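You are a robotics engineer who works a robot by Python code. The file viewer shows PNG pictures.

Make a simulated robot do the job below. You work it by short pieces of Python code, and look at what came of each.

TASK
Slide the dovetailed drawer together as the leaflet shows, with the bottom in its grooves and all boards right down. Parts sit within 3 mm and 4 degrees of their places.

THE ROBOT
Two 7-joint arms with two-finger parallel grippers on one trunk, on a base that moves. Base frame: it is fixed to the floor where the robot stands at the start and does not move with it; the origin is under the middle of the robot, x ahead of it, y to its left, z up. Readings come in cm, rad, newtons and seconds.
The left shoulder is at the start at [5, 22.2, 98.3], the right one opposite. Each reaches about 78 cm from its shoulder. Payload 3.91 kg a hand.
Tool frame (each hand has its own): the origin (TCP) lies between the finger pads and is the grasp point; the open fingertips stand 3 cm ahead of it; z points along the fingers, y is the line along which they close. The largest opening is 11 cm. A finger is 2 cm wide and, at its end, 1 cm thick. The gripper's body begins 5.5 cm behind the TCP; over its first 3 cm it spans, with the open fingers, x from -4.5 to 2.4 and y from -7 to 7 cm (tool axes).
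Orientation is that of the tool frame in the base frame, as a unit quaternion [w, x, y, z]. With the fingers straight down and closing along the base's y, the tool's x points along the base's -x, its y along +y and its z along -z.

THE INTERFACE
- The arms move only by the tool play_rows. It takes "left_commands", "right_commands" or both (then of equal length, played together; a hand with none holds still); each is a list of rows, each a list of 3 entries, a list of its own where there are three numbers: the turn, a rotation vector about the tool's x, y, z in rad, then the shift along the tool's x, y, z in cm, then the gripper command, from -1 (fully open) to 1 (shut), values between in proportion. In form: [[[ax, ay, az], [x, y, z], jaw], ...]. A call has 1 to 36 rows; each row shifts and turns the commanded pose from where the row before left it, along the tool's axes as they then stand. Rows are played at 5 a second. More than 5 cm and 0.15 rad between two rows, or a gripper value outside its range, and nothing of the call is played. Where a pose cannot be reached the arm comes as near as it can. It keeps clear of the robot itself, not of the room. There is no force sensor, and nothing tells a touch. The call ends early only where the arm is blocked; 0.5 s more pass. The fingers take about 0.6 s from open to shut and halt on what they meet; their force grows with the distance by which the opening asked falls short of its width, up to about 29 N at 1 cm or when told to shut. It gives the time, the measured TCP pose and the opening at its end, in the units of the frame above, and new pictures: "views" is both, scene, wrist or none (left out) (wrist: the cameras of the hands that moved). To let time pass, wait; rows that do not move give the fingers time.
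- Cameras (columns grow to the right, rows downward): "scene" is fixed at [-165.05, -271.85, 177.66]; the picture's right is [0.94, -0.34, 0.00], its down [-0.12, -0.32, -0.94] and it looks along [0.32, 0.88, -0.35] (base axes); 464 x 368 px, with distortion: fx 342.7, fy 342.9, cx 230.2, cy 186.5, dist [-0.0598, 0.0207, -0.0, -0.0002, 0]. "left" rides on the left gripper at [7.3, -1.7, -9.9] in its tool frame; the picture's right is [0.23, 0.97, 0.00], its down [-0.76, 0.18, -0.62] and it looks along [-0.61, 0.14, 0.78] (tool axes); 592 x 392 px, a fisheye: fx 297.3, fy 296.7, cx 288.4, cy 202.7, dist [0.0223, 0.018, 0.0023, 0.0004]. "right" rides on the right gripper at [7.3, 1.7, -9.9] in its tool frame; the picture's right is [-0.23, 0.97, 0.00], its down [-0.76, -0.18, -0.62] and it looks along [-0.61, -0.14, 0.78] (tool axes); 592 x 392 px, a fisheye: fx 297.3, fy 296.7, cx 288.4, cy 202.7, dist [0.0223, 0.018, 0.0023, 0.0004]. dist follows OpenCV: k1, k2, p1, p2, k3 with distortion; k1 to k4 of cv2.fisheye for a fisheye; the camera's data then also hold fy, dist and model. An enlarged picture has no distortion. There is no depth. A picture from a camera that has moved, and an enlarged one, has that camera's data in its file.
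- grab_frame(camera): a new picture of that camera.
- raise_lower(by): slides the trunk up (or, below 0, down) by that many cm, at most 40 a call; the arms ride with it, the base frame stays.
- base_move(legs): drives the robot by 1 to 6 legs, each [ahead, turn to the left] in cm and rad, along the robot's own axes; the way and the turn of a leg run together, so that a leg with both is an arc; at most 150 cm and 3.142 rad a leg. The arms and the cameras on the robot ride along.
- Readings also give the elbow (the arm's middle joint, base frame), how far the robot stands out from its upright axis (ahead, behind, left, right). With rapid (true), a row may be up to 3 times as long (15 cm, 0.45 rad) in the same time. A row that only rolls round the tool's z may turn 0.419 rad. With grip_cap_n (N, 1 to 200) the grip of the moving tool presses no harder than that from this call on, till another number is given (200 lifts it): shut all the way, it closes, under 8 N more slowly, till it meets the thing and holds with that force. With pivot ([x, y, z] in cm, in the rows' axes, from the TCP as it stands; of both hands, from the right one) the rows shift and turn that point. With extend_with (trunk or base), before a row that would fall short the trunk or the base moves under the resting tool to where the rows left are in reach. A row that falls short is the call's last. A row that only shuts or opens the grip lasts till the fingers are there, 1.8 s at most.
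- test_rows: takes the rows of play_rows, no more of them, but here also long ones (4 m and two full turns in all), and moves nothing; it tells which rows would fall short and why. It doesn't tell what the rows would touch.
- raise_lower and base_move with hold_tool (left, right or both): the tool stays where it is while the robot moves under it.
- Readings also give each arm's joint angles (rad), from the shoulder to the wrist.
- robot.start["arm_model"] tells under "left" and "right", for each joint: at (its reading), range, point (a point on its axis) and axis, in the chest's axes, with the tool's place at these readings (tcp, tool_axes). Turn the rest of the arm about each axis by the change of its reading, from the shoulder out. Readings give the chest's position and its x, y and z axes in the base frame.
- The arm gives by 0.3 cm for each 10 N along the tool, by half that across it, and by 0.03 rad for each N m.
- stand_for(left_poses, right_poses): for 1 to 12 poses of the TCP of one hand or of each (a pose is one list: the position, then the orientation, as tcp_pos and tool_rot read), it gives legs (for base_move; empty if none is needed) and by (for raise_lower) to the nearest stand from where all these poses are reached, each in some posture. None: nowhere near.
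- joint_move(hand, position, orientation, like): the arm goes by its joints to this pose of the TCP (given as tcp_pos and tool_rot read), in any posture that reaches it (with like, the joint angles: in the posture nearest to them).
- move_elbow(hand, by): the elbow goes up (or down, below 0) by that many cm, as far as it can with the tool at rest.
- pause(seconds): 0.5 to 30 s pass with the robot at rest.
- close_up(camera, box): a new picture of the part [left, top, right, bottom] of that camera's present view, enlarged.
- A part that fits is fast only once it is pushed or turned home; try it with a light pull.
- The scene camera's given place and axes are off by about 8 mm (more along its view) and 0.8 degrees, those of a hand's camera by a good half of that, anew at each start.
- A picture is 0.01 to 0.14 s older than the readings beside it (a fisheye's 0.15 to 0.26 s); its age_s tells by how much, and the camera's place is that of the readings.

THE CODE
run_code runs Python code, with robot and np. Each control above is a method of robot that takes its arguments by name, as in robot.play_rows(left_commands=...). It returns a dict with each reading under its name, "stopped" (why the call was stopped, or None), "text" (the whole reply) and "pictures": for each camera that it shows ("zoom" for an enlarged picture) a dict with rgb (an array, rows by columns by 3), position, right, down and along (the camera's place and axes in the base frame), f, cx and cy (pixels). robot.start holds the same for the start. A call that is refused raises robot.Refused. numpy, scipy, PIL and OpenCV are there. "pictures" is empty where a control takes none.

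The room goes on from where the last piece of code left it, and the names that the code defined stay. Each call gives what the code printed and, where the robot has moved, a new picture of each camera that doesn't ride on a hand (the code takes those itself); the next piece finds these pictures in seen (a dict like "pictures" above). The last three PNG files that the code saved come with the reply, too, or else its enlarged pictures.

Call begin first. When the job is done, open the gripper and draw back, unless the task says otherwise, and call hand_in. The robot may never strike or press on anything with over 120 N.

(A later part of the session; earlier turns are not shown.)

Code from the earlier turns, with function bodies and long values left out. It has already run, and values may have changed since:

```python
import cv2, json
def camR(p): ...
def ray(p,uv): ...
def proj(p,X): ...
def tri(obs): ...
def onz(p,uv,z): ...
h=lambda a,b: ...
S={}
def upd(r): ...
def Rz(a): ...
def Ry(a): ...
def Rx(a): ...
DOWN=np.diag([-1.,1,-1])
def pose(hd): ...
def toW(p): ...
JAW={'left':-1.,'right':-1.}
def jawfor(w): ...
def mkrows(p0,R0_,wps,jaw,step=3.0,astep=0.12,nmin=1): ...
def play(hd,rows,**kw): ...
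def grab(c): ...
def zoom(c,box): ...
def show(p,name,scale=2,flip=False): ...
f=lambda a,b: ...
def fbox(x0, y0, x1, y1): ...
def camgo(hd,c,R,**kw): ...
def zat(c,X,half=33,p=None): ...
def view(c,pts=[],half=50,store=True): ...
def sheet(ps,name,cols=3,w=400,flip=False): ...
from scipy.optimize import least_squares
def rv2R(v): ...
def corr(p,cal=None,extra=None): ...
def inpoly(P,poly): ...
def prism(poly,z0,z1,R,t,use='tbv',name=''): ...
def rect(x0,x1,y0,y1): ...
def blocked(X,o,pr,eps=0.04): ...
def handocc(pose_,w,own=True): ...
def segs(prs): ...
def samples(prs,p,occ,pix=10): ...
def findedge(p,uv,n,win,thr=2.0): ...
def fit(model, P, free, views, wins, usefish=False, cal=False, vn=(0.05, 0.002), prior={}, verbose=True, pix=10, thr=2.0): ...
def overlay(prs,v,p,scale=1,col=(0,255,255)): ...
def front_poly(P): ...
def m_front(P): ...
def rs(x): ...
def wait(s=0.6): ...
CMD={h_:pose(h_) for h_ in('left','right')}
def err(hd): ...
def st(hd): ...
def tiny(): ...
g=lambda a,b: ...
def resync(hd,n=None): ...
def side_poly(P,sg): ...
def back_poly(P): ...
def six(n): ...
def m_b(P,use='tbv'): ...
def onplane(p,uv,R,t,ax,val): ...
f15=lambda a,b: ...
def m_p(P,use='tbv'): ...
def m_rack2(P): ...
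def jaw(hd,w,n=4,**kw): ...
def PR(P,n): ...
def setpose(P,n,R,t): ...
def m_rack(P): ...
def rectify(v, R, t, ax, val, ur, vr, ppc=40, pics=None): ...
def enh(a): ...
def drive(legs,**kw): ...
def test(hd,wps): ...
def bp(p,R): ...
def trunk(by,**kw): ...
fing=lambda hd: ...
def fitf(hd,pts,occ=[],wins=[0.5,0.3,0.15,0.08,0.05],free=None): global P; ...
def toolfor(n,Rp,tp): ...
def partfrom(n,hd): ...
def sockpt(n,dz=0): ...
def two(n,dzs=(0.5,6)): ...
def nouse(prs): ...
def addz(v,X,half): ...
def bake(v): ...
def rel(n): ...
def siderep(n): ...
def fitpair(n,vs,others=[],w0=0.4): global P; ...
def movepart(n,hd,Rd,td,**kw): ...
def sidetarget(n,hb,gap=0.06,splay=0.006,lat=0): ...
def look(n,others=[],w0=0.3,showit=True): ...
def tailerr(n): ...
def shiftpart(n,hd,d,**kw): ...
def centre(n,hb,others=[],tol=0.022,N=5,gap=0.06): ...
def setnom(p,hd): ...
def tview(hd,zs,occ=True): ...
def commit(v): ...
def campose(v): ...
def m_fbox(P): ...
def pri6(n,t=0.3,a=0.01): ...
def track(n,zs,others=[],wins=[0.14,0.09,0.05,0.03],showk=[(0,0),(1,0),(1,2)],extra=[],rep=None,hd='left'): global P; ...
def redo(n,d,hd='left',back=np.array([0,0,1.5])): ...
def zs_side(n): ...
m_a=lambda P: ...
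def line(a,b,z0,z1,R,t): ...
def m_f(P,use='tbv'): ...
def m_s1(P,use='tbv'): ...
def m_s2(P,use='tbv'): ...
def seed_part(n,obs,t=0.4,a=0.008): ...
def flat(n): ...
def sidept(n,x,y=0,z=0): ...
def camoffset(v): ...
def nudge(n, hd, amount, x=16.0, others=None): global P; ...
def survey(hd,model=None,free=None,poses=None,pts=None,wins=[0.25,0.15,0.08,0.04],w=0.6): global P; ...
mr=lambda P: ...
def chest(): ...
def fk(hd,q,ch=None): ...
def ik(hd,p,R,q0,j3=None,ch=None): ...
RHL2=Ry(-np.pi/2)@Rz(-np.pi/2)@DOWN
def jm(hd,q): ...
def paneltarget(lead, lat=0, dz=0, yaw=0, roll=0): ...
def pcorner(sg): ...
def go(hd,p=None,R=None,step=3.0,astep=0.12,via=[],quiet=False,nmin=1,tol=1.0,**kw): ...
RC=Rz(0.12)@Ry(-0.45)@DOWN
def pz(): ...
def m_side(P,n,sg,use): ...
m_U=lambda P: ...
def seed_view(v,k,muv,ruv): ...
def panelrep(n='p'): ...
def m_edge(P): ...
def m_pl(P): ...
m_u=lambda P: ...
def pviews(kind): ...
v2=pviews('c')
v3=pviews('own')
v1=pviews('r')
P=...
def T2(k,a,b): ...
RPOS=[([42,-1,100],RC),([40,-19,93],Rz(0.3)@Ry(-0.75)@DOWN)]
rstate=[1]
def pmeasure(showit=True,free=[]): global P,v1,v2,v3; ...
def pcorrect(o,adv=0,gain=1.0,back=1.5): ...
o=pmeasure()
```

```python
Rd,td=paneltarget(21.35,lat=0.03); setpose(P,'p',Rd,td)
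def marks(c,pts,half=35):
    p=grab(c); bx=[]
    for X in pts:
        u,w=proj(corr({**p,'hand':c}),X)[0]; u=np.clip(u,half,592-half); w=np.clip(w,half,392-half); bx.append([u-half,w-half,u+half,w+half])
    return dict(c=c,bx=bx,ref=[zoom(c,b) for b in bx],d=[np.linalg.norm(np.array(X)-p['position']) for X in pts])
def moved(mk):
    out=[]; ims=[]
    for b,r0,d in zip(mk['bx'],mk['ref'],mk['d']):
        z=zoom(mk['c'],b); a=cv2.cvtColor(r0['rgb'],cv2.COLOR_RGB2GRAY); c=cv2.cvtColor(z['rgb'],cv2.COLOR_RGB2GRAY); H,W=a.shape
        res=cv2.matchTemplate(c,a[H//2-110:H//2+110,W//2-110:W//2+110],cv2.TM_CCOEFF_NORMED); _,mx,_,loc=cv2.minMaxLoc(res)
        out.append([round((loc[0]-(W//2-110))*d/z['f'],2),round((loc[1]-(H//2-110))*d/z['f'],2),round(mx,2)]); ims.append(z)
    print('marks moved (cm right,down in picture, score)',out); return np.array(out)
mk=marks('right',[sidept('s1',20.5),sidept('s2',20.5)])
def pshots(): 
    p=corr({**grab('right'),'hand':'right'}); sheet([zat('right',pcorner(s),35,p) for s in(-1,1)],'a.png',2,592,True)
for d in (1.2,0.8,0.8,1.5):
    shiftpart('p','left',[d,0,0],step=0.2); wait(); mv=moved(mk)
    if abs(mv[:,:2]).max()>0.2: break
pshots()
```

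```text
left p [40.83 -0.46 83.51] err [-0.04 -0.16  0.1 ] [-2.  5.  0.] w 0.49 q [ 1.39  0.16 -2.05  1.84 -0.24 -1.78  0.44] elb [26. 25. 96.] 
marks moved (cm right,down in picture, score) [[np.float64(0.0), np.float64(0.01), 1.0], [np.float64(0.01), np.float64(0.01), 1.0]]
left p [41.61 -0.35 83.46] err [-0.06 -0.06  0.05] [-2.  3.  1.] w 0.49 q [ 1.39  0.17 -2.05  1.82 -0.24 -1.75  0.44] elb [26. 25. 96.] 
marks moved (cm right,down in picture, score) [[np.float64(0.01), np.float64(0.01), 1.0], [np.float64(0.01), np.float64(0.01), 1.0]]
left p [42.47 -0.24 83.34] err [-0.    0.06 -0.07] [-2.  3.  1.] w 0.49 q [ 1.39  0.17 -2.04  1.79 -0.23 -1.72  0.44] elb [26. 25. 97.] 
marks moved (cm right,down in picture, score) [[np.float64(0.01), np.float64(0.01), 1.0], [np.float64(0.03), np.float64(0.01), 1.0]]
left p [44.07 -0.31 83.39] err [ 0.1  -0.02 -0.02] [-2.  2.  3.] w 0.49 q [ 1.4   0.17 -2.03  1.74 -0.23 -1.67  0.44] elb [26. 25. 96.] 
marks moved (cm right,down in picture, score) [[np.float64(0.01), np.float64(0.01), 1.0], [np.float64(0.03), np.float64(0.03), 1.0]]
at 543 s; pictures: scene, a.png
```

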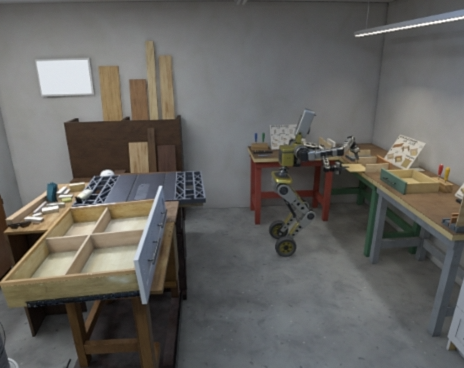

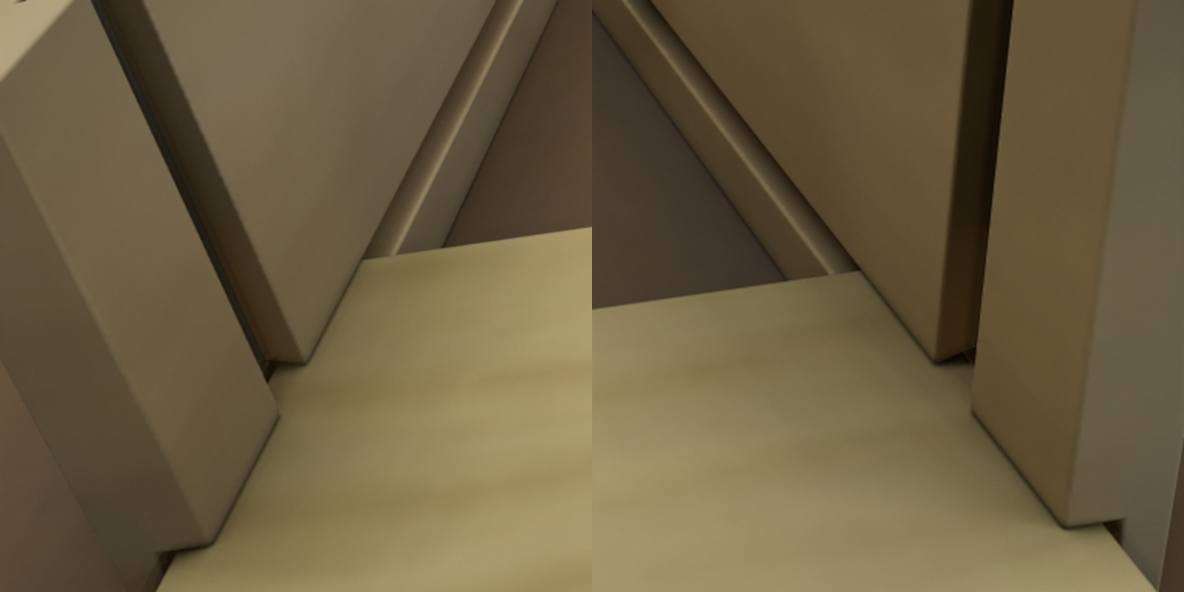

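```python
for d in (2.5,2.5,2.0,1.7):
    shiftpart('p','left',[d,0,-0.015],step=0.3); wait(); mv=moved(mk)
    if abs(mv[:,:2]).max()>0.25: break
show(grab('right'),'a.png',1.5,True)
```

```text
left p [46.38 -0.22 83.41] err [-0.09  0.08  0.02] [-2.  3.  1.] w 0.49 q [ 1.41  0.16 -2.03  1.66 -0.22 -1.59  0.46] elb [26. 25. 97.] 
marks moved (cm right,down in picture, score) [[np.float64(0.02), np.float64(0.0), 1.0], [np.float64(0.04), np.float64(0.03), 1.0]]
left p [49.02 -0.32 83.48] err [ 0.05 -0.02  0.1 ] [-0.  4.  3.] w 0.49 q [ 1.41  0.16 -2.01  1.56 -0.21 -1.5   0.46] elb [26. 25. 97.] 
marks moved (cm right,down in picture, score) [[np.float64(-0.02), np.float64(0.01), 1.0], [np.float64(-0.07), np.float64(0.07), 1.0]]
left p [50.95 -0.33 83.41] err [-0.02 -0.03  0.05] [0. 5. 6.] w 0.49 q [ 1.4   0.14 -2.    1.48 -0.21 -1.43  0.47] elb [26. 25. 96.] 
marks moved (cm right,down in picture, score) [[np.float64(-0.03), np.float64(0.02), 1.0], [np.float64(-0.03), np.float64(0.07), 1.0]]
left p [52.74 -0.39 83.4 ] err [ 0.07 -0.09  0.05] [-2.  5.  4.] w 0.49 q [ 1.41  0.13 -2.01  1.41 -0.2  -1.37  0.48] elb [26. 24. 97.] 
marks moved (cm right,down in picture, score) [[np.float64(-0.01), np.float64(0.05), 1.0], [np.float64(-0.07), np.float64(0.12), 1.0]]
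at 553 s; pictures: scene, a.png
```

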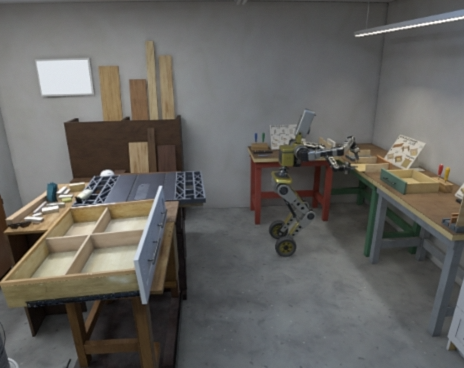

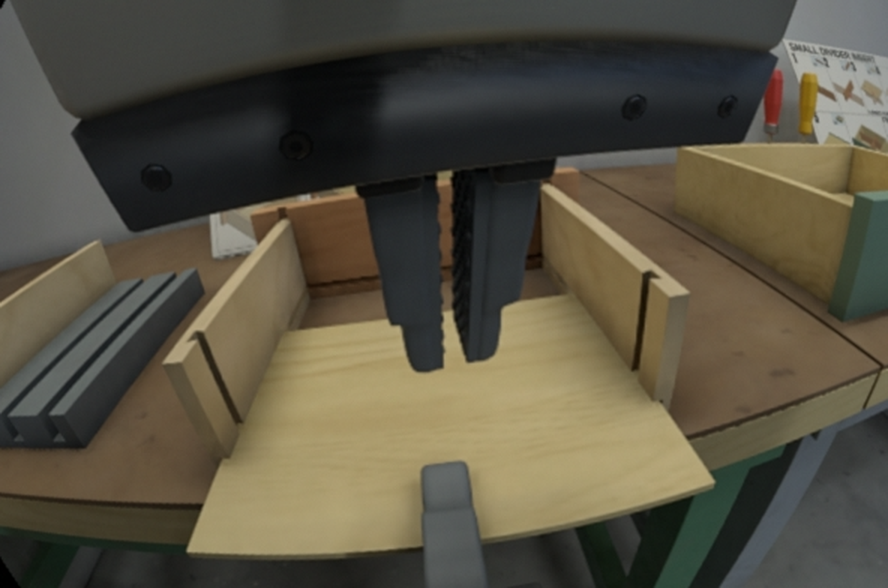

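```python
jaw('left',1.2,3); jaw('left',3.0,3)
go('left',CMD['left'][0]+[-7,0,0],step=0.8); wait(); mv=moved(mk)
go('right',[50,-24,100],Rz(0.2)@Ry(-0.45)@DOWN)
RPUSH=Ry(-np.pi/2)@DOWN; print(RPUSH)
test('left',[([45.5,0,83.3],RPUSH),([59,0,83.3],RPUSH)])
JAW['left']=jawfor(7)
go('left',[45.5,-0.2,83.35],RPUSH); wait()
vl=view('left',[[52,0,83],[72,0,83],[80,-11,84],[80,11,84],[59,-12,85],[59,12,85]],45,False)
overlay(m_U(P)+m_p(P),vl,vl['fish'],1.5).rotate(180).save('a.png')
```

```text
left p [52.75 -0.38 83.38] err [ 0.07 -0.08  0.03] [-2. -8.  2.] w 1.16 q [ 1.41  0.12 -2.01  1.41 -0.2  -1.38  0.49] elb [26. 24. 97.] 
left p [52.74 -0.39 83.36] err [ 0.07 -0.09  0.01] [-1. -4.  1.] w 2.96 q [ 1.41  0.12 -2.01  1.41 -0.2  -1.38  0.49] elb [26. 24. 97.] 
left p [45.61 -0.37 83.43] err [-0.06 -0.07  0.08] [-1. -4.  1.] w 2.96 q [ 1.42  0.17 -2.03  1.69 -0.22 -1.62  0.46] elb [26. 25. 97.] 
marks moved (cm right,down in picture, score) [[np.float64(0.03), np.float64(-0.02), 1.0], [np.float64(-0.07), np.float64(0.04), 1.0]]
right p [ 50.13 -24.28 100.11] err [ 0.13 -0.28  0.11] [ 7. -5. -2.] w 0.6 q [ 1.75  0.74 -1.33  1.37 -1.7   1.54 -2.71] elb [ 20. -41. 106.] 
[[-0.  0.  1.]
 [ 0.  1.  0.]
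 [-1.  0. -0.]]
every row is in reach
left p [45.53 -0.25 83.44] err [ 0.03 -0.05  0.09] [-0. -7.  4.] w 6.95 q [ 1.06  0.26 -1.63  1.69 -0.53 -1.48  1.69] elb [22. 28. 87.]
at 564 s; pictures: scene, a.png
```

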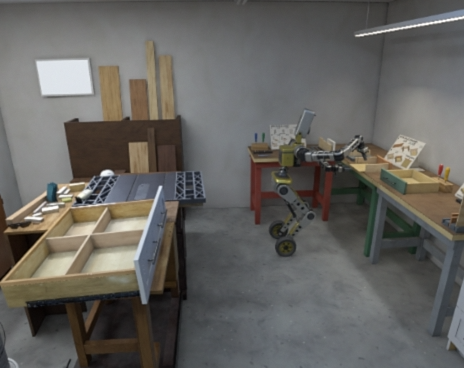

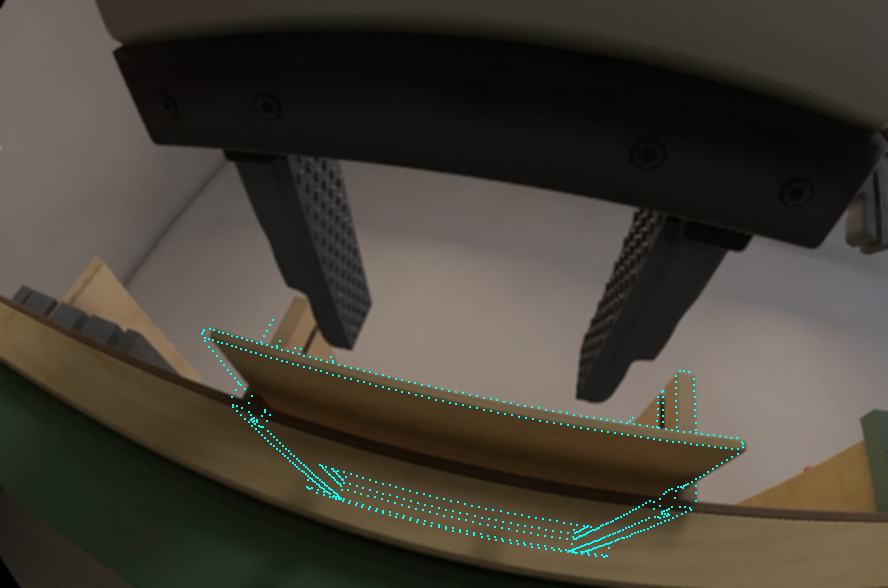

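```python
RPUSH=Ry(-np.pi/2)@Rz(np.pi)@DOWN
go('left',[45.5,-0.2,83.35],RPUSH,via=[([45.5,-0.2,83.35],RHL2)]); wait()
test('left',[([59,0,83.3],RPUSH)])
vl=view('left',[[52,-10,83],[52,10,83],[72,0,83],[80,-11,84],[80,11,84],[59,-12,85],[59,12,85]],45,False)
fit(lambda P:m_U(P)+nouse(m_p(P)),P,[],[vl],[0.35,0.22,0.12,0.06],vn=(0.15,0.003)); bake(vl)
P=fit(lambda P:m_U(P)+m_p(P),P,['px','py','pyaw','pz','PH','s1yaw','s2yaw','s1x','s2x'],[vl],[0.25,0.12,0.06,0.04],vn=(0.05,0.001),prior=dict(px=.3,py=.2,pyaw=.01,pz=.03,PH=.1,s1yaw=.005,s2yaw=.005,s1x=.05,s2x=.05)); print(camoffset(vl))
overlay(m_U(P)+m_p(P),vl,vl['fish'],1.5).save('a.png')
```

```text
left p [45.59 -0.2  83.56] err [0.09 0.   0.21] [ 3.  0. -3.] w 6.95 q [ 1.61  0.06 -2.25  1.71 -0.   -1.64 -0.9 ] elb [ 27.  22. 101.] 
every row is in reach
n 1437 med|r| mm 0.102 inl 0.84 
n 1726 med|r| mm 0.082 inl 0.95 px=52.352(0.022) py=0.098(0.021) pyaw=0.002(0.001) pz=83.209(0.009) PH=19.362(0.030) s1yaw=0.017(0.001) s2yaw=0.000(0.001) s1x=79.878(0.019) s2x=79.770(0.021)
(array([-0.02,  0.05,  0.35]), array([-0.  ,  0.01, -0.  ]))
at 570 s; pictures: scene, a.png
```

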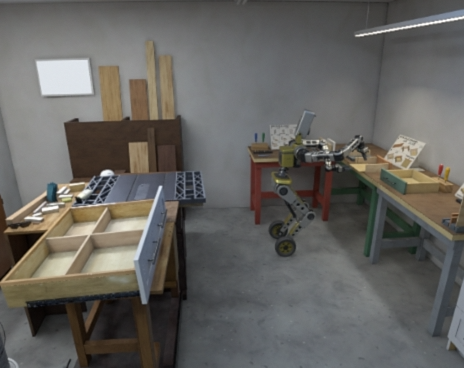

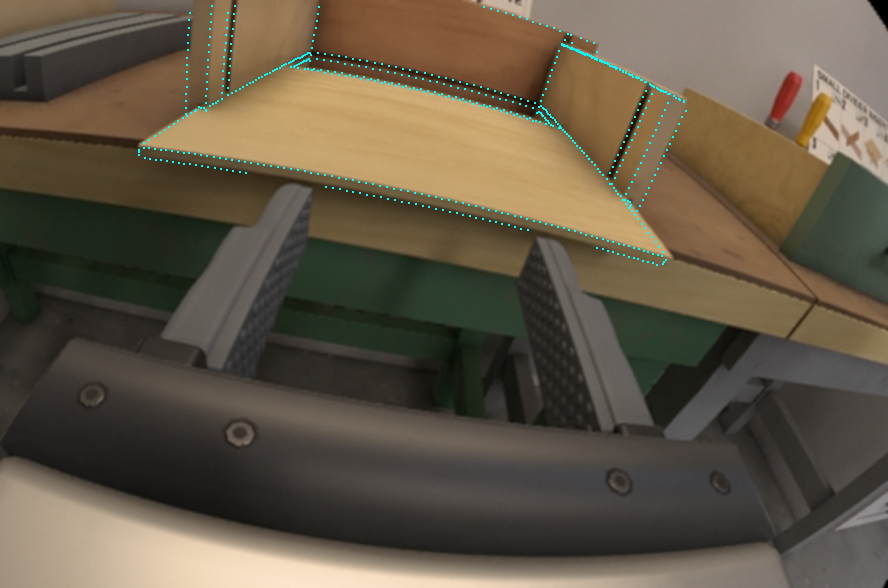

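```python
camgo('right',[49,-14,106],Rz(0.25)@Ry(-0.5)@DOWN); wait()
mk=marks('right',[sidept('s1',20.5),sidept('s2',20.5),[80,-14,91],[80,14,91]],30)
go('left',[48.6,0,83.2],RPUSH,step=0.8)
for a_ in (51,54,56,57.2):
    go('left',[a_,0,83.2],RPUSH,step=0.3); wait(); mv=moved(mk)
    if abs(mv[:2,:2]).max()>0.25: break
def pushview():
    global P
    vl=view('left',[],45,False)
    for X,hf in [([P['px'],-10,83],45),([P['px'],10,83],45),([P['px'],0,83],45),([80,0,83.5],30),([80,-11,83.5],30),([80,11,83.5],30),([59,-12,85],45),([59,12,85],45)]: addz(vl,X,hf)
    fit(lambda P:m_U(P)+nouse(m_p(P)),P,[],[vl],[0.35,0.22,0.12,0.06],vn=(0.15,0.003),verbose=False); bake(vl)
    P=fit(lambda P:m_U(P)+m_p(P),P,['px','py','pyaw','pz','s1yaw','s2yaw','s1x','s2x'],[vl],[0.25,0.12,0.06,0.04],vn=(0.05,0.001),prior=dict(px=.3,py=.2,pyaw=.01,pz=.03,PH=.1,s1yaw=.005,s2yaw=.005,s1x=.05,s2x=.05)); print(camoffset(vl))
    print('leading edge to inner face',P['fx']-P['px']-P['PH'])
    sheet([vl['pics'][k] for k in(5,3,4)],'b.png',3,592); overlay(m_U(P)+m_p(P),vl,vl['fish'],1.5).save('a.png'); return vl
P['px']=CMD['left'][0][0]+3.0; vl=pushview()
```

```text
right p [ 60.49 -12.91 100.97] err [ 0.26 -0.02  0.16] [ 1. -1. -4.] w 0.6 q [ 1.78  0.15 -1.36  0.57 -1.74  1.38 -2.96] elb [ 26. -24. 109.] 
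left p [48.64 -0.08 83.48] err [ 0.04 -0.08  0.28] [-0. -0. -0.] w 6.95 q [ 1.55  0.08 -2.21  1.58 -0.06 -1.53 -0.93] elb [ 26.  23. 101.] 
left p [51.11  0.02 83.28] err [0.11 0.02 0.08] [ 0. -1. -0.] w 7.0 q [ 1.54  0.07 -2.21  1.48 -0.07 -1.44 -0.93] elb [ 27.  23. 101.] 
marks moved (cm right,down in picture, score) [[np.float64(0.0), np.float64(0.02), 1.0], [np.float64(0.0), np.float64(0.0), 1.0], [np.float64(0.0), np.float64(0.0), 1.0], [np.float64(0.02), np.float64(0.0), 1.0]]
left p [53.96  0.03 83.32] err [-0.04  0.03  0.12] [ 0. -3. -3.] w 6.97 q [ 1.52  0.05 -2.2   1.36 -0.07 -1.34 -0.93] elb [ 27.  22. 100.] 
marks moved (cm right,down in picture, score) [[np.float64(0.0), np.float64(0.02), 1.0], [np.float64(0.0), np.float64(0.0), 1.0], [np.float64(0.0), np.float64(0.0), 1.0], [np.float64(0.0), np.float64(0.0), 1.0]]
left p [56.06  0.07 83.23] err [0.06 0.07 0.03] [-0. -0. -0.] w 6.97 q [ 1.48  0.04 -2.16  1.24 -0.1  -1.26 -0.95] elb [26. 22. 99.] 
marks moved (cm right,down in picture, score) [[np.float64(0.01), np.float64(0.02), 1.0], [np.float64(0.0), np.float64(0.0), 1.0], [np.float64(0.0), np.float64(0.0), 1.0], [np.float64(0.02), np.float64(0.0), 1.0]]
left p [57.28 -0.   83.32] err [ 0.08 -0.    0.12] [-0. -0. -3.] w 6.98 q [ 1.48  0.03 -2.15  1.18 -0.1  -1.21 -0.95] elb [26. 21. 99.] 
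marks moved (cm right,down in picture, score) [[np.float64(0.0), np.float64(0.02), 1.0], [np.float64(0.0), np.float64(0.0), 1.0], [np.float64(0.0), np.float64(0.0), 1.0], [np.float64(0.0), np.float64(0.0), 1.0]]
n 1091 med|r| mm 0.082 inl 0.90 px=60.340(0.034) py=-0.113(0.040) pyaw=0.009(0.001) pz=83.216(0.011) s1yaw=0.017(0.001) s2yaw=0.000(0.001) s1x=79.938(0.021) s2x=79.773(0.025)
(array([ 0.28, -0.03,  0.23]), array([ 0.01,  0.  , -0.01]))
leading edge to inner face 0.2426407545578826
at 583 s; pictures: scene, b.png, a.png
```

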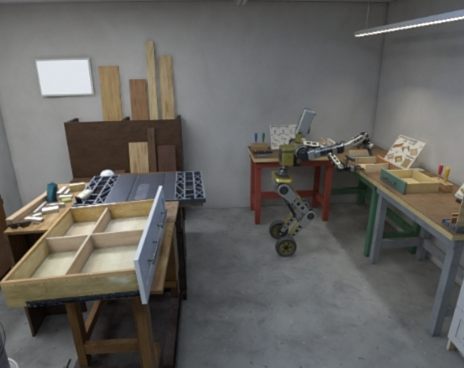

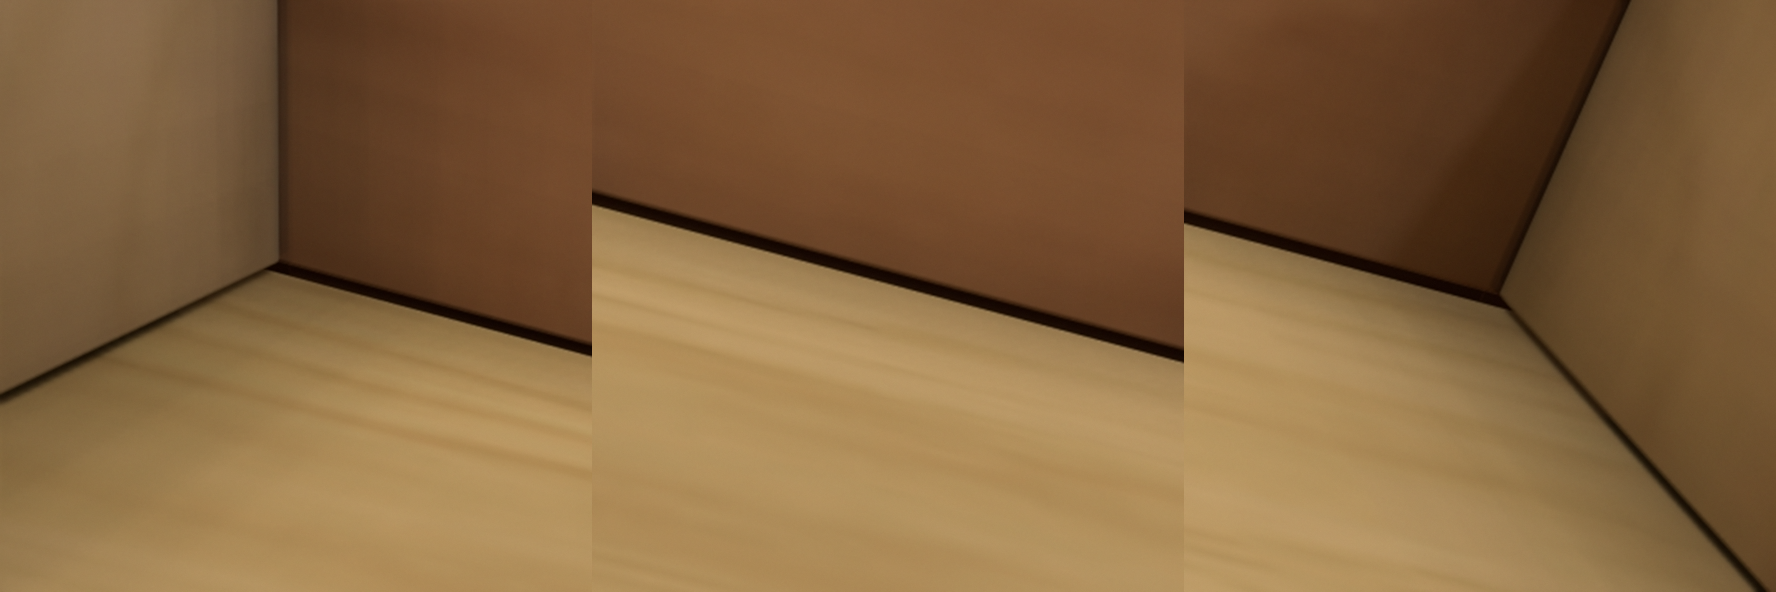

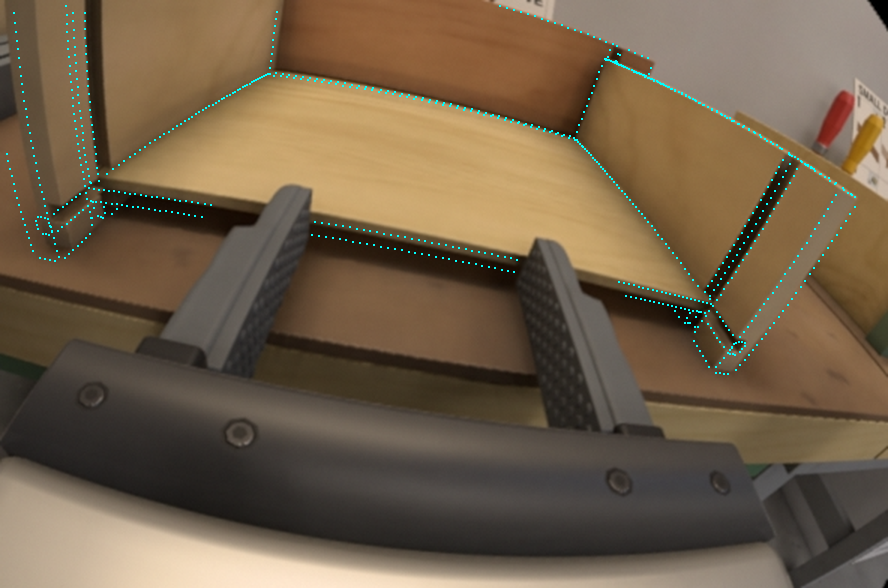

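```python
_old=moved
def moved(mk):
    import io,contextlib
    with contextlib.redirect_stdout(io.StringIO()): o=_old(mk)
    print('marks',np.round(o,2).tolist()); return o
for a_ in (57.5,57.8,58.0,58.2,58.4):
    go('left',[a_,0,83.2],RPUSH,step=0.1); wait(); mv=moved(mk)
    if abs(mv[2:,:2]).max()>0.07: break
p=corr({**grab('left'),'hand':'left'}); sheet([zat('left',X,40,p) for X in([61,11,83.3],[80,0,83.5],[61,-11,83.3])],'b.png',3,592)
```

```text
left p [57.54 -0.04 83.21] err [ 0.04 -0.04  0.01] [ 0. -1. -0.] w 6.98 q [ 1.47  0.02 -2.15  1.16 -0.1  -1.2  -0.95] elb [26. 21. 99.] 
marks [[-0.01, 0.02, 1.0], [-0.07, 0.04, 1.0], [0.0, 0.0, 1.0], [0.0, 0.0, 1.0]]
left p [57.89  0.12 83.27] err [0.09 0.12 0.07] [ 0. -1. -0.] w 6.94 q [ 1.47  0.02 -2.15  1.15 -0.1  -1.19 -0.95] elb [26. 21. 99.] 
marks [[0.0, 0.02, 1.0], [0.0, 0.0, 1.0], [0.0, 0.0, 1.0], [0.0, 0.0, 1.0]]
left p [58.09 -0.   83.41] err [ 0.09 -0.    0.21] [-0.  1. -0.] w 6.97 q [ 1.47  0.02 -2.15  1.13 -0.1  -1.18 -0.95] elb [26. 21. 98.] 
marks [[0.0, 0.03, 1.0], [-0.07, 0.04, 1.0], [0.0, 0.0, 1.0], [0.0, 0.0, 1.0]]
left p [58.4  -0.04 83.34] err [ 0.2  -0.04  0.14] [-2.  1. -2.] w 6.95 q [ 1.47  0.01 -2.15  1.12 -0.1  -1.17 -0.95] elb [26. 21. 99.] 
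marks [[-0.01, 0.03, 1.0], [-0.22, 0.14, 1.0], [0.0, 0.0, 1.0], [-0.05, 0.05, 0.98]]
left p [58.31 -0.01 83.36] err [-0.09 -0.01  0.16] [ 0. -1. -0.] w 6.95 q [ 1.46  0.01 -2.15  1.11 -0.1  -1.17 -0.95] elb [26. 21. 99.] 
marks [[-0.01, 0.19, 1.0], [-0.65, 0.47, 0.99], [0.0, 0.0, 1.0], [-0.2, 0.16, 0.96]]
at 591 s; pictures: scene, b.png
```

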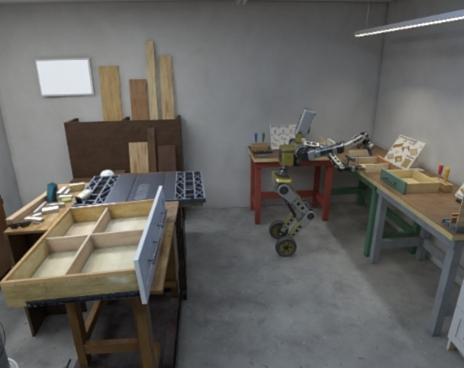

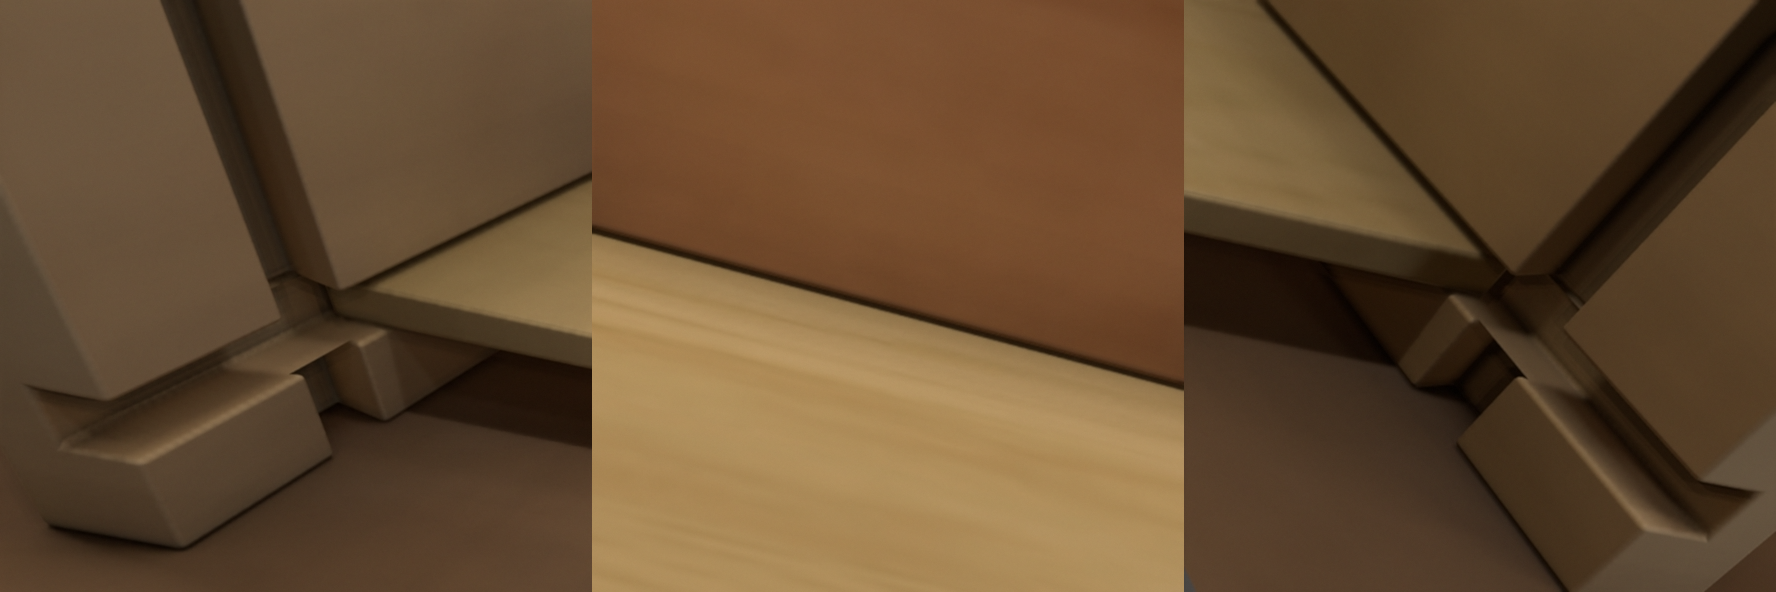

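```python
go('left',[47,0,83.4],RPUSH,step=1.0)
go('right',[44,-26,104],Rz(-0.2)@DOWN)
go('left',[42,12,96],RHL2,step=2)
qT,e=ik('left',np.array([40,20,100.]),Rz(np.pi/2)@DOWN,np.array([2.1,0.6,-1.9,1.5,-1.1,1.6,-0.6])); print(qT,e)
qn=np.array(S['left_joint angles'])
for s in np.linspace(0,1,6): print(np.round(fk('left',qn+(qT-qn)*s)[0]))
```

```text
left p [47.22  0.05 83.37] err [ 0.22  0.05 -0.03] [ 0. -1. -0.] w 6.95 q [ 1.52  0.12 -2.16  1.65 -0.11 -1.58 -0.99] elb [ 26.  24. 100.] 
right p [ 44.15 -26.19 104.03] err [ 0.15 -0.19  0.03] [ 4. -6.  1.] w 0.6 q [ 2.    0.63 -1.6   1.12 -1.35  1.91 -2.42] elb [ 20. -38. 113.] 
left p [41.86 11.9  96.18] err [-0.14 -0.1   0.18] [ 3. -3. -1.] w 6.95 q [ 1.42  0.73 -1.66  2.25 -0.21 -1.53  0.07] elb [20. 41. 98.] 
[ 2.14  0.64 -1.88  1.45 -1.13  1.67 -0.81] 5.109161798162217e-06
[42. 12. 96.]
[ 44.   3. 102.]
[ 42.  -3. 103.]
[41. -2. 99.]
[41.  7. 97.]
[ 40.  20. 100.]
at 600 s; pictures: scene
```

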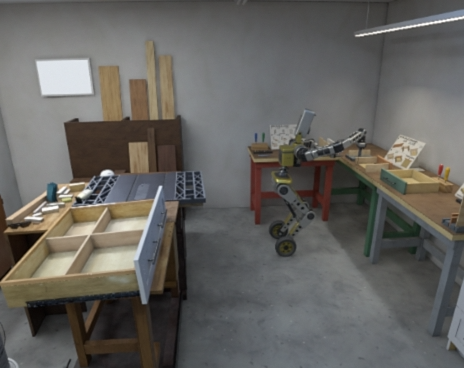

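```python
jm('left',qn+(qT-qn)*0.35); jm('left',qn+(qT-qn)*0.7); jm('left',qT)
go('left',[30,24,102],Rz(0.6)@DOWN); go('right',[28,-20,100],Rz(-0.2)@DOWN)
trunk(9); drive([[37,0]]); st('left'); st('right')
Rd,td=paneltarget(-0.55); setpose(P,'p',Rd,td)
m_d=lambda P:m_U(P)+m_p(P)
AP=[[80,-12,89],[80,12,89],[70,-12,88],[70,12,88],[61,0,83],[60,-12,86],[60,12,86]]
JAW['right']=jawfor(0.6); AV=[]
for c,R in [([62,0,120],Rz(0.15)@DOWN),([56,0,116],Rz(0.15)@Ry(0.1)@DOWN),([50,-1,108],Rz(0.15)@Ry(-0.15)@DOWN)]:
    camgo('right',c,R); wait(); AV.append(view('right',AP,45,False))
sheet([overlay(m_d(P),v,v['fish'],1.5) for v in AV[::2]],'a.png',2,888,True)
sheet([overlay(m_d(P),AV[k],AV[k]['pics'][j]) for k,j in[(0,1),(0,0),(2,4),(2,6),(2,5)]],'b.png',3,592,True)
```

```text
left p [ 42.89  -1.79 102.98] err [0.17 0.07 0.07] [ 2. -1. -0.] w 6.95 q [ 1.69  0.7  -1.75  1.97 -0.55 -0.41 -0.22] elb [ 21.  40. 105.] 
left p [40.71  1.72 97.57] err [-0.02  0.    0.04] [-0.  2. -1.] w 6.95 q [ 1.92  0.67 -1.81  1.69 -0.86  0.72 -0.55] elb [ 20.  39. 110.] 
left p [ 39.96  20.02 100.08] err [-0.04  0.02  0.08] [3. 0. 1.] w 6.95 q [ 2.15  0.64 -1.89  1.45 -1.12  1.67 -0.81] elb [ 18.  38. 115.] 
left p [ 29.78  24.01 102.03] err [-0.22  0.01  0.03] [ 3. -1. -2.] w 6.95 q [ 2.21  0.96 -1.73  1.87 -1.11  1.81 -1.61] elb [ 12.  45. 113.] 
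right p [ 28.33 -19.98  99.99] err [ 0.33  0.02 -0.01] [ 0. -4.  3.] w 0.6 q [ 2.1   0.9  -1.63  1.98 -1.12  1.76 -1.84] elb [ 14. -44. 112.] 
trunk None [ -8.19  -0.17 111.38]
drive None [ 28.79  -0.06 111.41] [27.43, -8.03, -0.278] [0.9628, -0.2703, 0.0]
left p [ 66.79  24.06 111.03] err [0. 0. 0.] [0. 0. 0.] w 6.95 q [ 2.22  0.95 -1.75  1.87 -1.11  1.8  -1.61] elb [ 49.  45. 123.] 
right p [ 65.3 -20.1 108.8] err [0. 0. 0.] [0. 0. 0.] w 0.6 q [ 2.11  0.9  -1.64  1.97 -1.12  1.76 -1.84] elb [ 51. -45. 122.] 
right p [ 69.46  -0.3  109.99] err [-0.01  0.29 -0.11] [-4.  1. -1.] w 0.6 q [ 2.04  0.23 -1.58  1.5  -1.12  1.7  -2.  ] elb [ 60. -27. 125.] 
right p [ 62.62  -0.61 105.51] err [0.16 0.13 0.09] [ 0. -2. -1.] w 0.6 q [ 2.    0.29 -1.59  1.79 -1.06  1.6  -1.79] elb [ 60. -29. 123.] 
right p [58.75 -1.35 99.58] err [-0.1   0.03  0.28] [-1. -5. -4.] w 0.6 q [ 2.    0.33 -1.68  2.17 -1.37  1.39 -1.48] elb [ 60. -30. 123.]
at 621 s; pictures: scene, a.png, b.png
```

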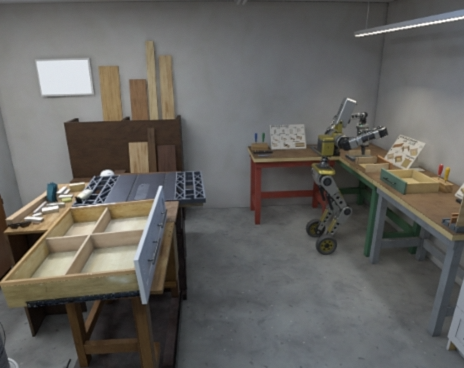

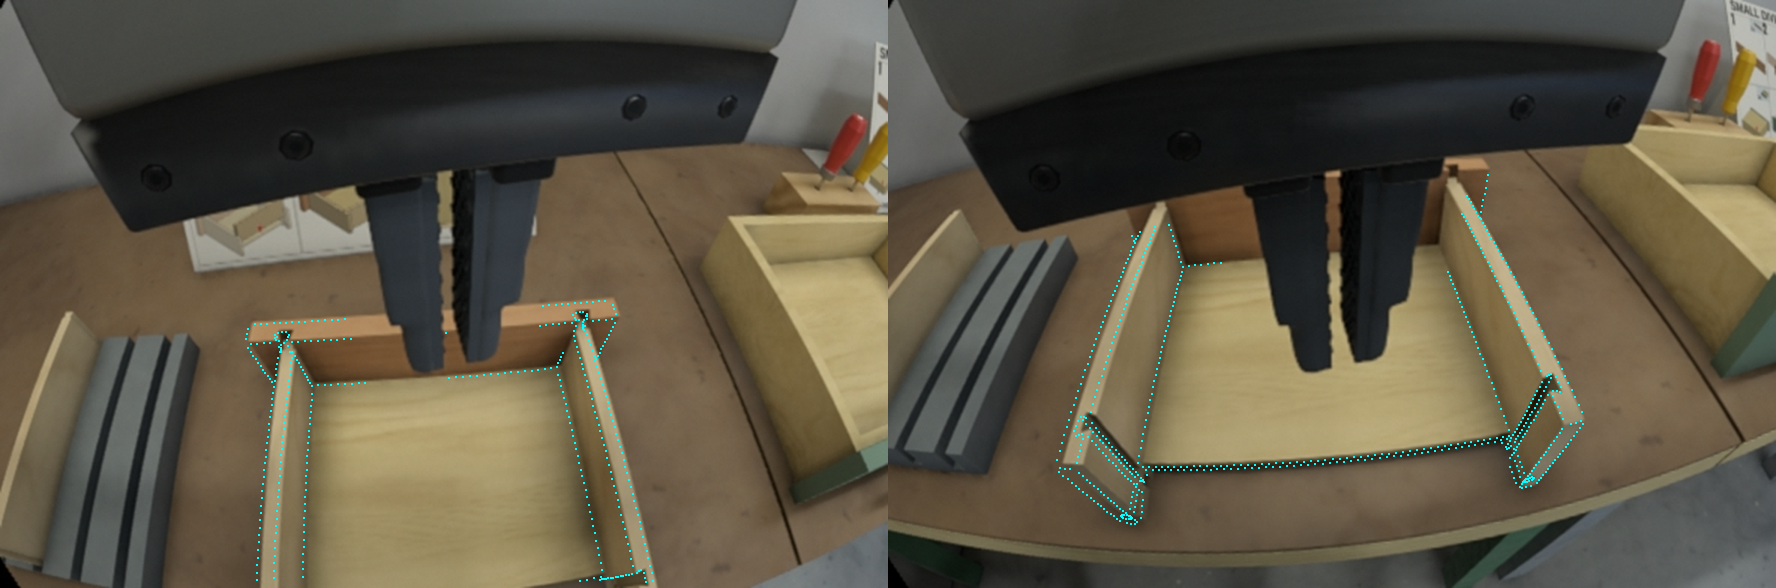

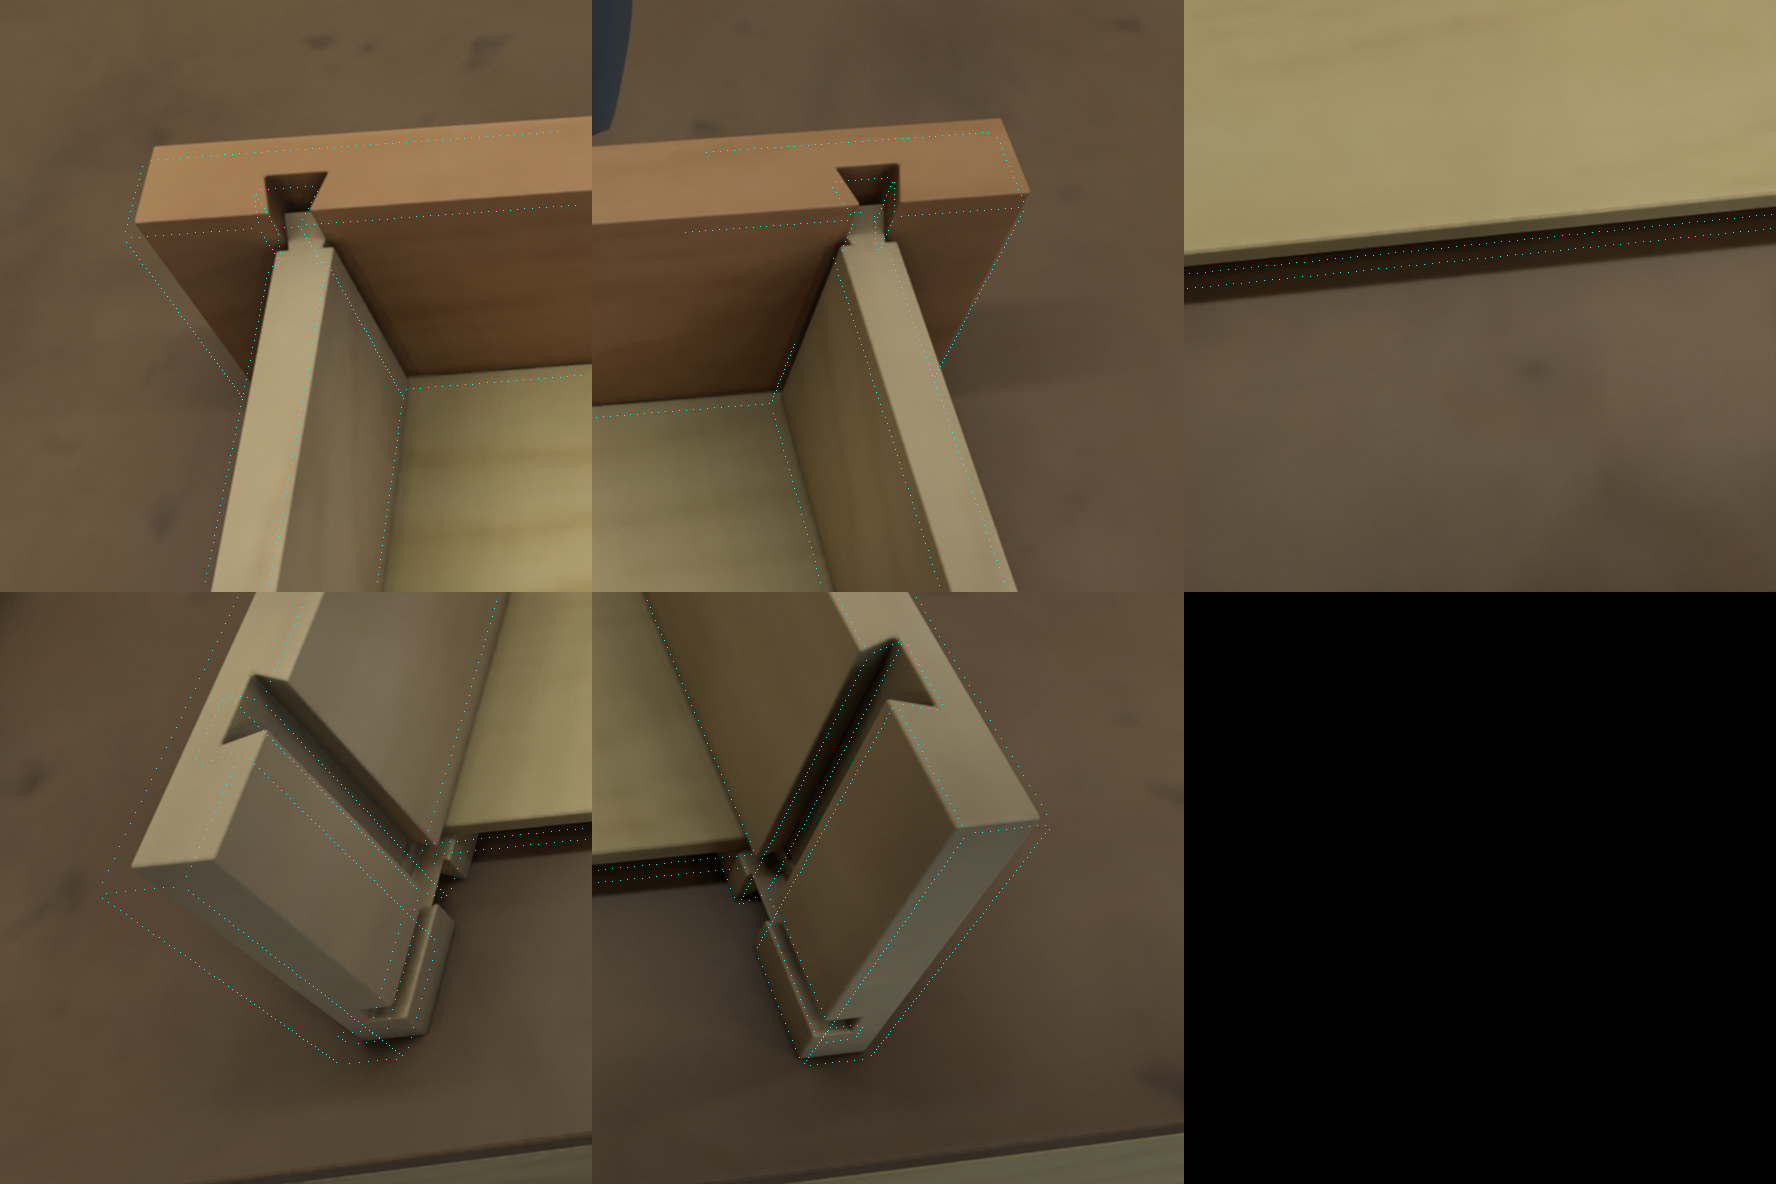

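```python
for v in AV: v.setdefault('ex',np.zeros(6))
def seed_multi(obs,free,sig=0.4,sa=0.02):
    global P
    x0=np.array([P[k] for k in free]); s_=np.array([sa if k[-3:] in('yaw','pit','rol') else sig for k in free])
    def rs(x):
        Q=dict(P); Q.update(zip(free,x)); o=[]
        for v,k,n,Xl,uv in obs:
            R_,t_=PR(Q,n); o+=list((proj(corr(v['pics'][k],None,v['ex']),R_@np.array(Xl,float)+t_)[0]-g(*uv))/3)
        return np.r_[o,(x-x0)/s_]
    s=least_squares(rs,x0); print(dict(zip(free,np.round(s.x-x0,3))),np.round(s.fun[:-len(free)]*3,0)); P.update(zip(free,s.x))
FL,FT,FH,ST,SL,SH=[P[k] for k in('FL','FT','FH','ST','SL','SH')]
obs=[(AV[0],1,'f',[-FT,-FL/2,FH],(154,147)),(AV[0],1,'f',[0,-FL/2,FH],(135,222)),(AV[0],1,'s2',[0,-ST/2,0],(277,252)),(AV[0],1,'s2',[0,ST/2,0],(334,247)),
(AV[0],0,'f',[-FT,FL/2,FH],(1001,119)),(AV[0],0,'f',[0,FL/2,FH],(1031,192)),(AV[0],0,'s1',[0,-ST/2,0],(841,246)),(AV[0],0,'s1',[0,ST/2,0],(898,241)),
(AV[2],6,'s2',[SL,-ST/2,0],(131,867)),(AV[2],6,'s2',[SL,ST/2,0],(215,859)),(AV[2],6,'s2',[SL,-ST/2,-SH],(366,1040)),(AV[2],5,'s1',[SL,-ST/2,0],(958,827)),(AV[2],5,'s1',[SL,ST/2,0],(1040,818)),(AV[2],5,'s1',[SL,-ST/2,-SH],(804,1057))]
fr=['fx','fy','fyaw','s1x','s1y','s1yaw','s1rol','s2x','s2y','s2yaw','s2rol']
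seed_multi(obs,fr); P['px']+=0.35
for v in AV: fit(lambda P:m_U(P)+nouse(m_p(P)),P,[],[v],[0.3,0.2,0.12],vn=(0.15,0.003),verbose=False,pix=14)
fr2=fr+['px','py','pyaw','SL','Sx','s1z','s2z','fz']
pr={k:(0.01 if k[-3:] in('yaw','pit','rol') else 0.1) for k in fr2}
P=fit(m_d,P,fr2,AV,[0.2,0.12,0.07,0.04],vn=(0.1,0.003),prior=pr,pix=10); siderep('s1'); siderep('s2')
def dadorep():
    a=sidept('s1',P['Sx'],-P['ST']/2); b=sidept('s2',P['Sx'],P['ST']/2); a0=sidept('s1',P['Sx'],-P['ST']/2,-8); b0=sidept('s2',P['Sx'],P['ST']/2,-8)
    Rf,tf=PR(P,'f'); Rr,tr=rel('p')
    print('dado mouths',a,b,'inner width top %.3f bottom %.3f'%(np.linalg.norm(a-b),np.linalg.norm(a0-b0)),'panel rear edge %.3f'%tr[0],'back inner face would be at',np.round([((x-tf)@Rf)[0]-0.59 for x in(a,b)],3))
dadorep()
sheet([overlay(m_d(P),AV[k],AV[k]['pics'][j]) for k,j in[(0,1),(0,0),(2,4),(2,6),(2,5),(1,6)]],'b.png',3,592,True)
```

```text
{'fx': np.float64(0.312), 'fy': np.float64(-0.188), 'fyaw': np.float64(-0.001), 's1x': np.float64(0.112), 's1y': np.float64(-0.238), 's1yaw': np.float64(-0.014), 's1rol': np.float64(-0.019), 's2x': np.float64(0.338), 's2y': np.float64(-0.108), 's2yaw': np.float64(0.009), 's2rol': np.float64(-0.006)} [-2.  0. -1. -1.  0.  1. -0. -0.  2. -0.  2. -1.  0. -1.  1. -1.  0. -0. -0.  1.  0. -1.  2.  1. -3.  1.  1. -1.]
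n 3927 med|r| mm 0.048 inl 0.94 fx=80.310(0.038) fy=-0.240(0.046) fyaw=-0.001(0.002) s1x=79.986(0.043) s1y=-12.050(0.045) s1yaw=0.009(0.001) s1rol=0.005(0.001) s2x=80.087(0.043) s2y=11.566(0.045) s2yaw=0.008(0.001) s2rol=-0.007(0.001) px=61.532(0.038) py=-0.027(0.100) pyaw=-0.001(0.001) SL=21.743(0.012) Sx=19.391(0.011) s1z=89.959(0.016) s2z=89.936(0.016) fz=81.895(0.020)
s1 tail bottom (gap,lat,z) [0.282, -0.07, 0.124] top [0.272, -0.03, 8.064] dado top [19.663, 0.068, 8.089] rot mrad [-5.  -1.3  5. ]
s2 tail bottom (gap,lat,z) [0.276, 0.089, 0.101] top [0.275, 0.033, 8.041] dado top [19.666, 0.092, 8.043] rot mrad [ 7.1 -0.1  3. ]
dado mouths [ 60.59 -11.48  89.99] [60.7  11.01 89.94] inner width top 22.485 bottom 22.388 panel rear edge 18.779 back inner face would be at [19.08 19.07]
at 621 s; pictures: b.png
```

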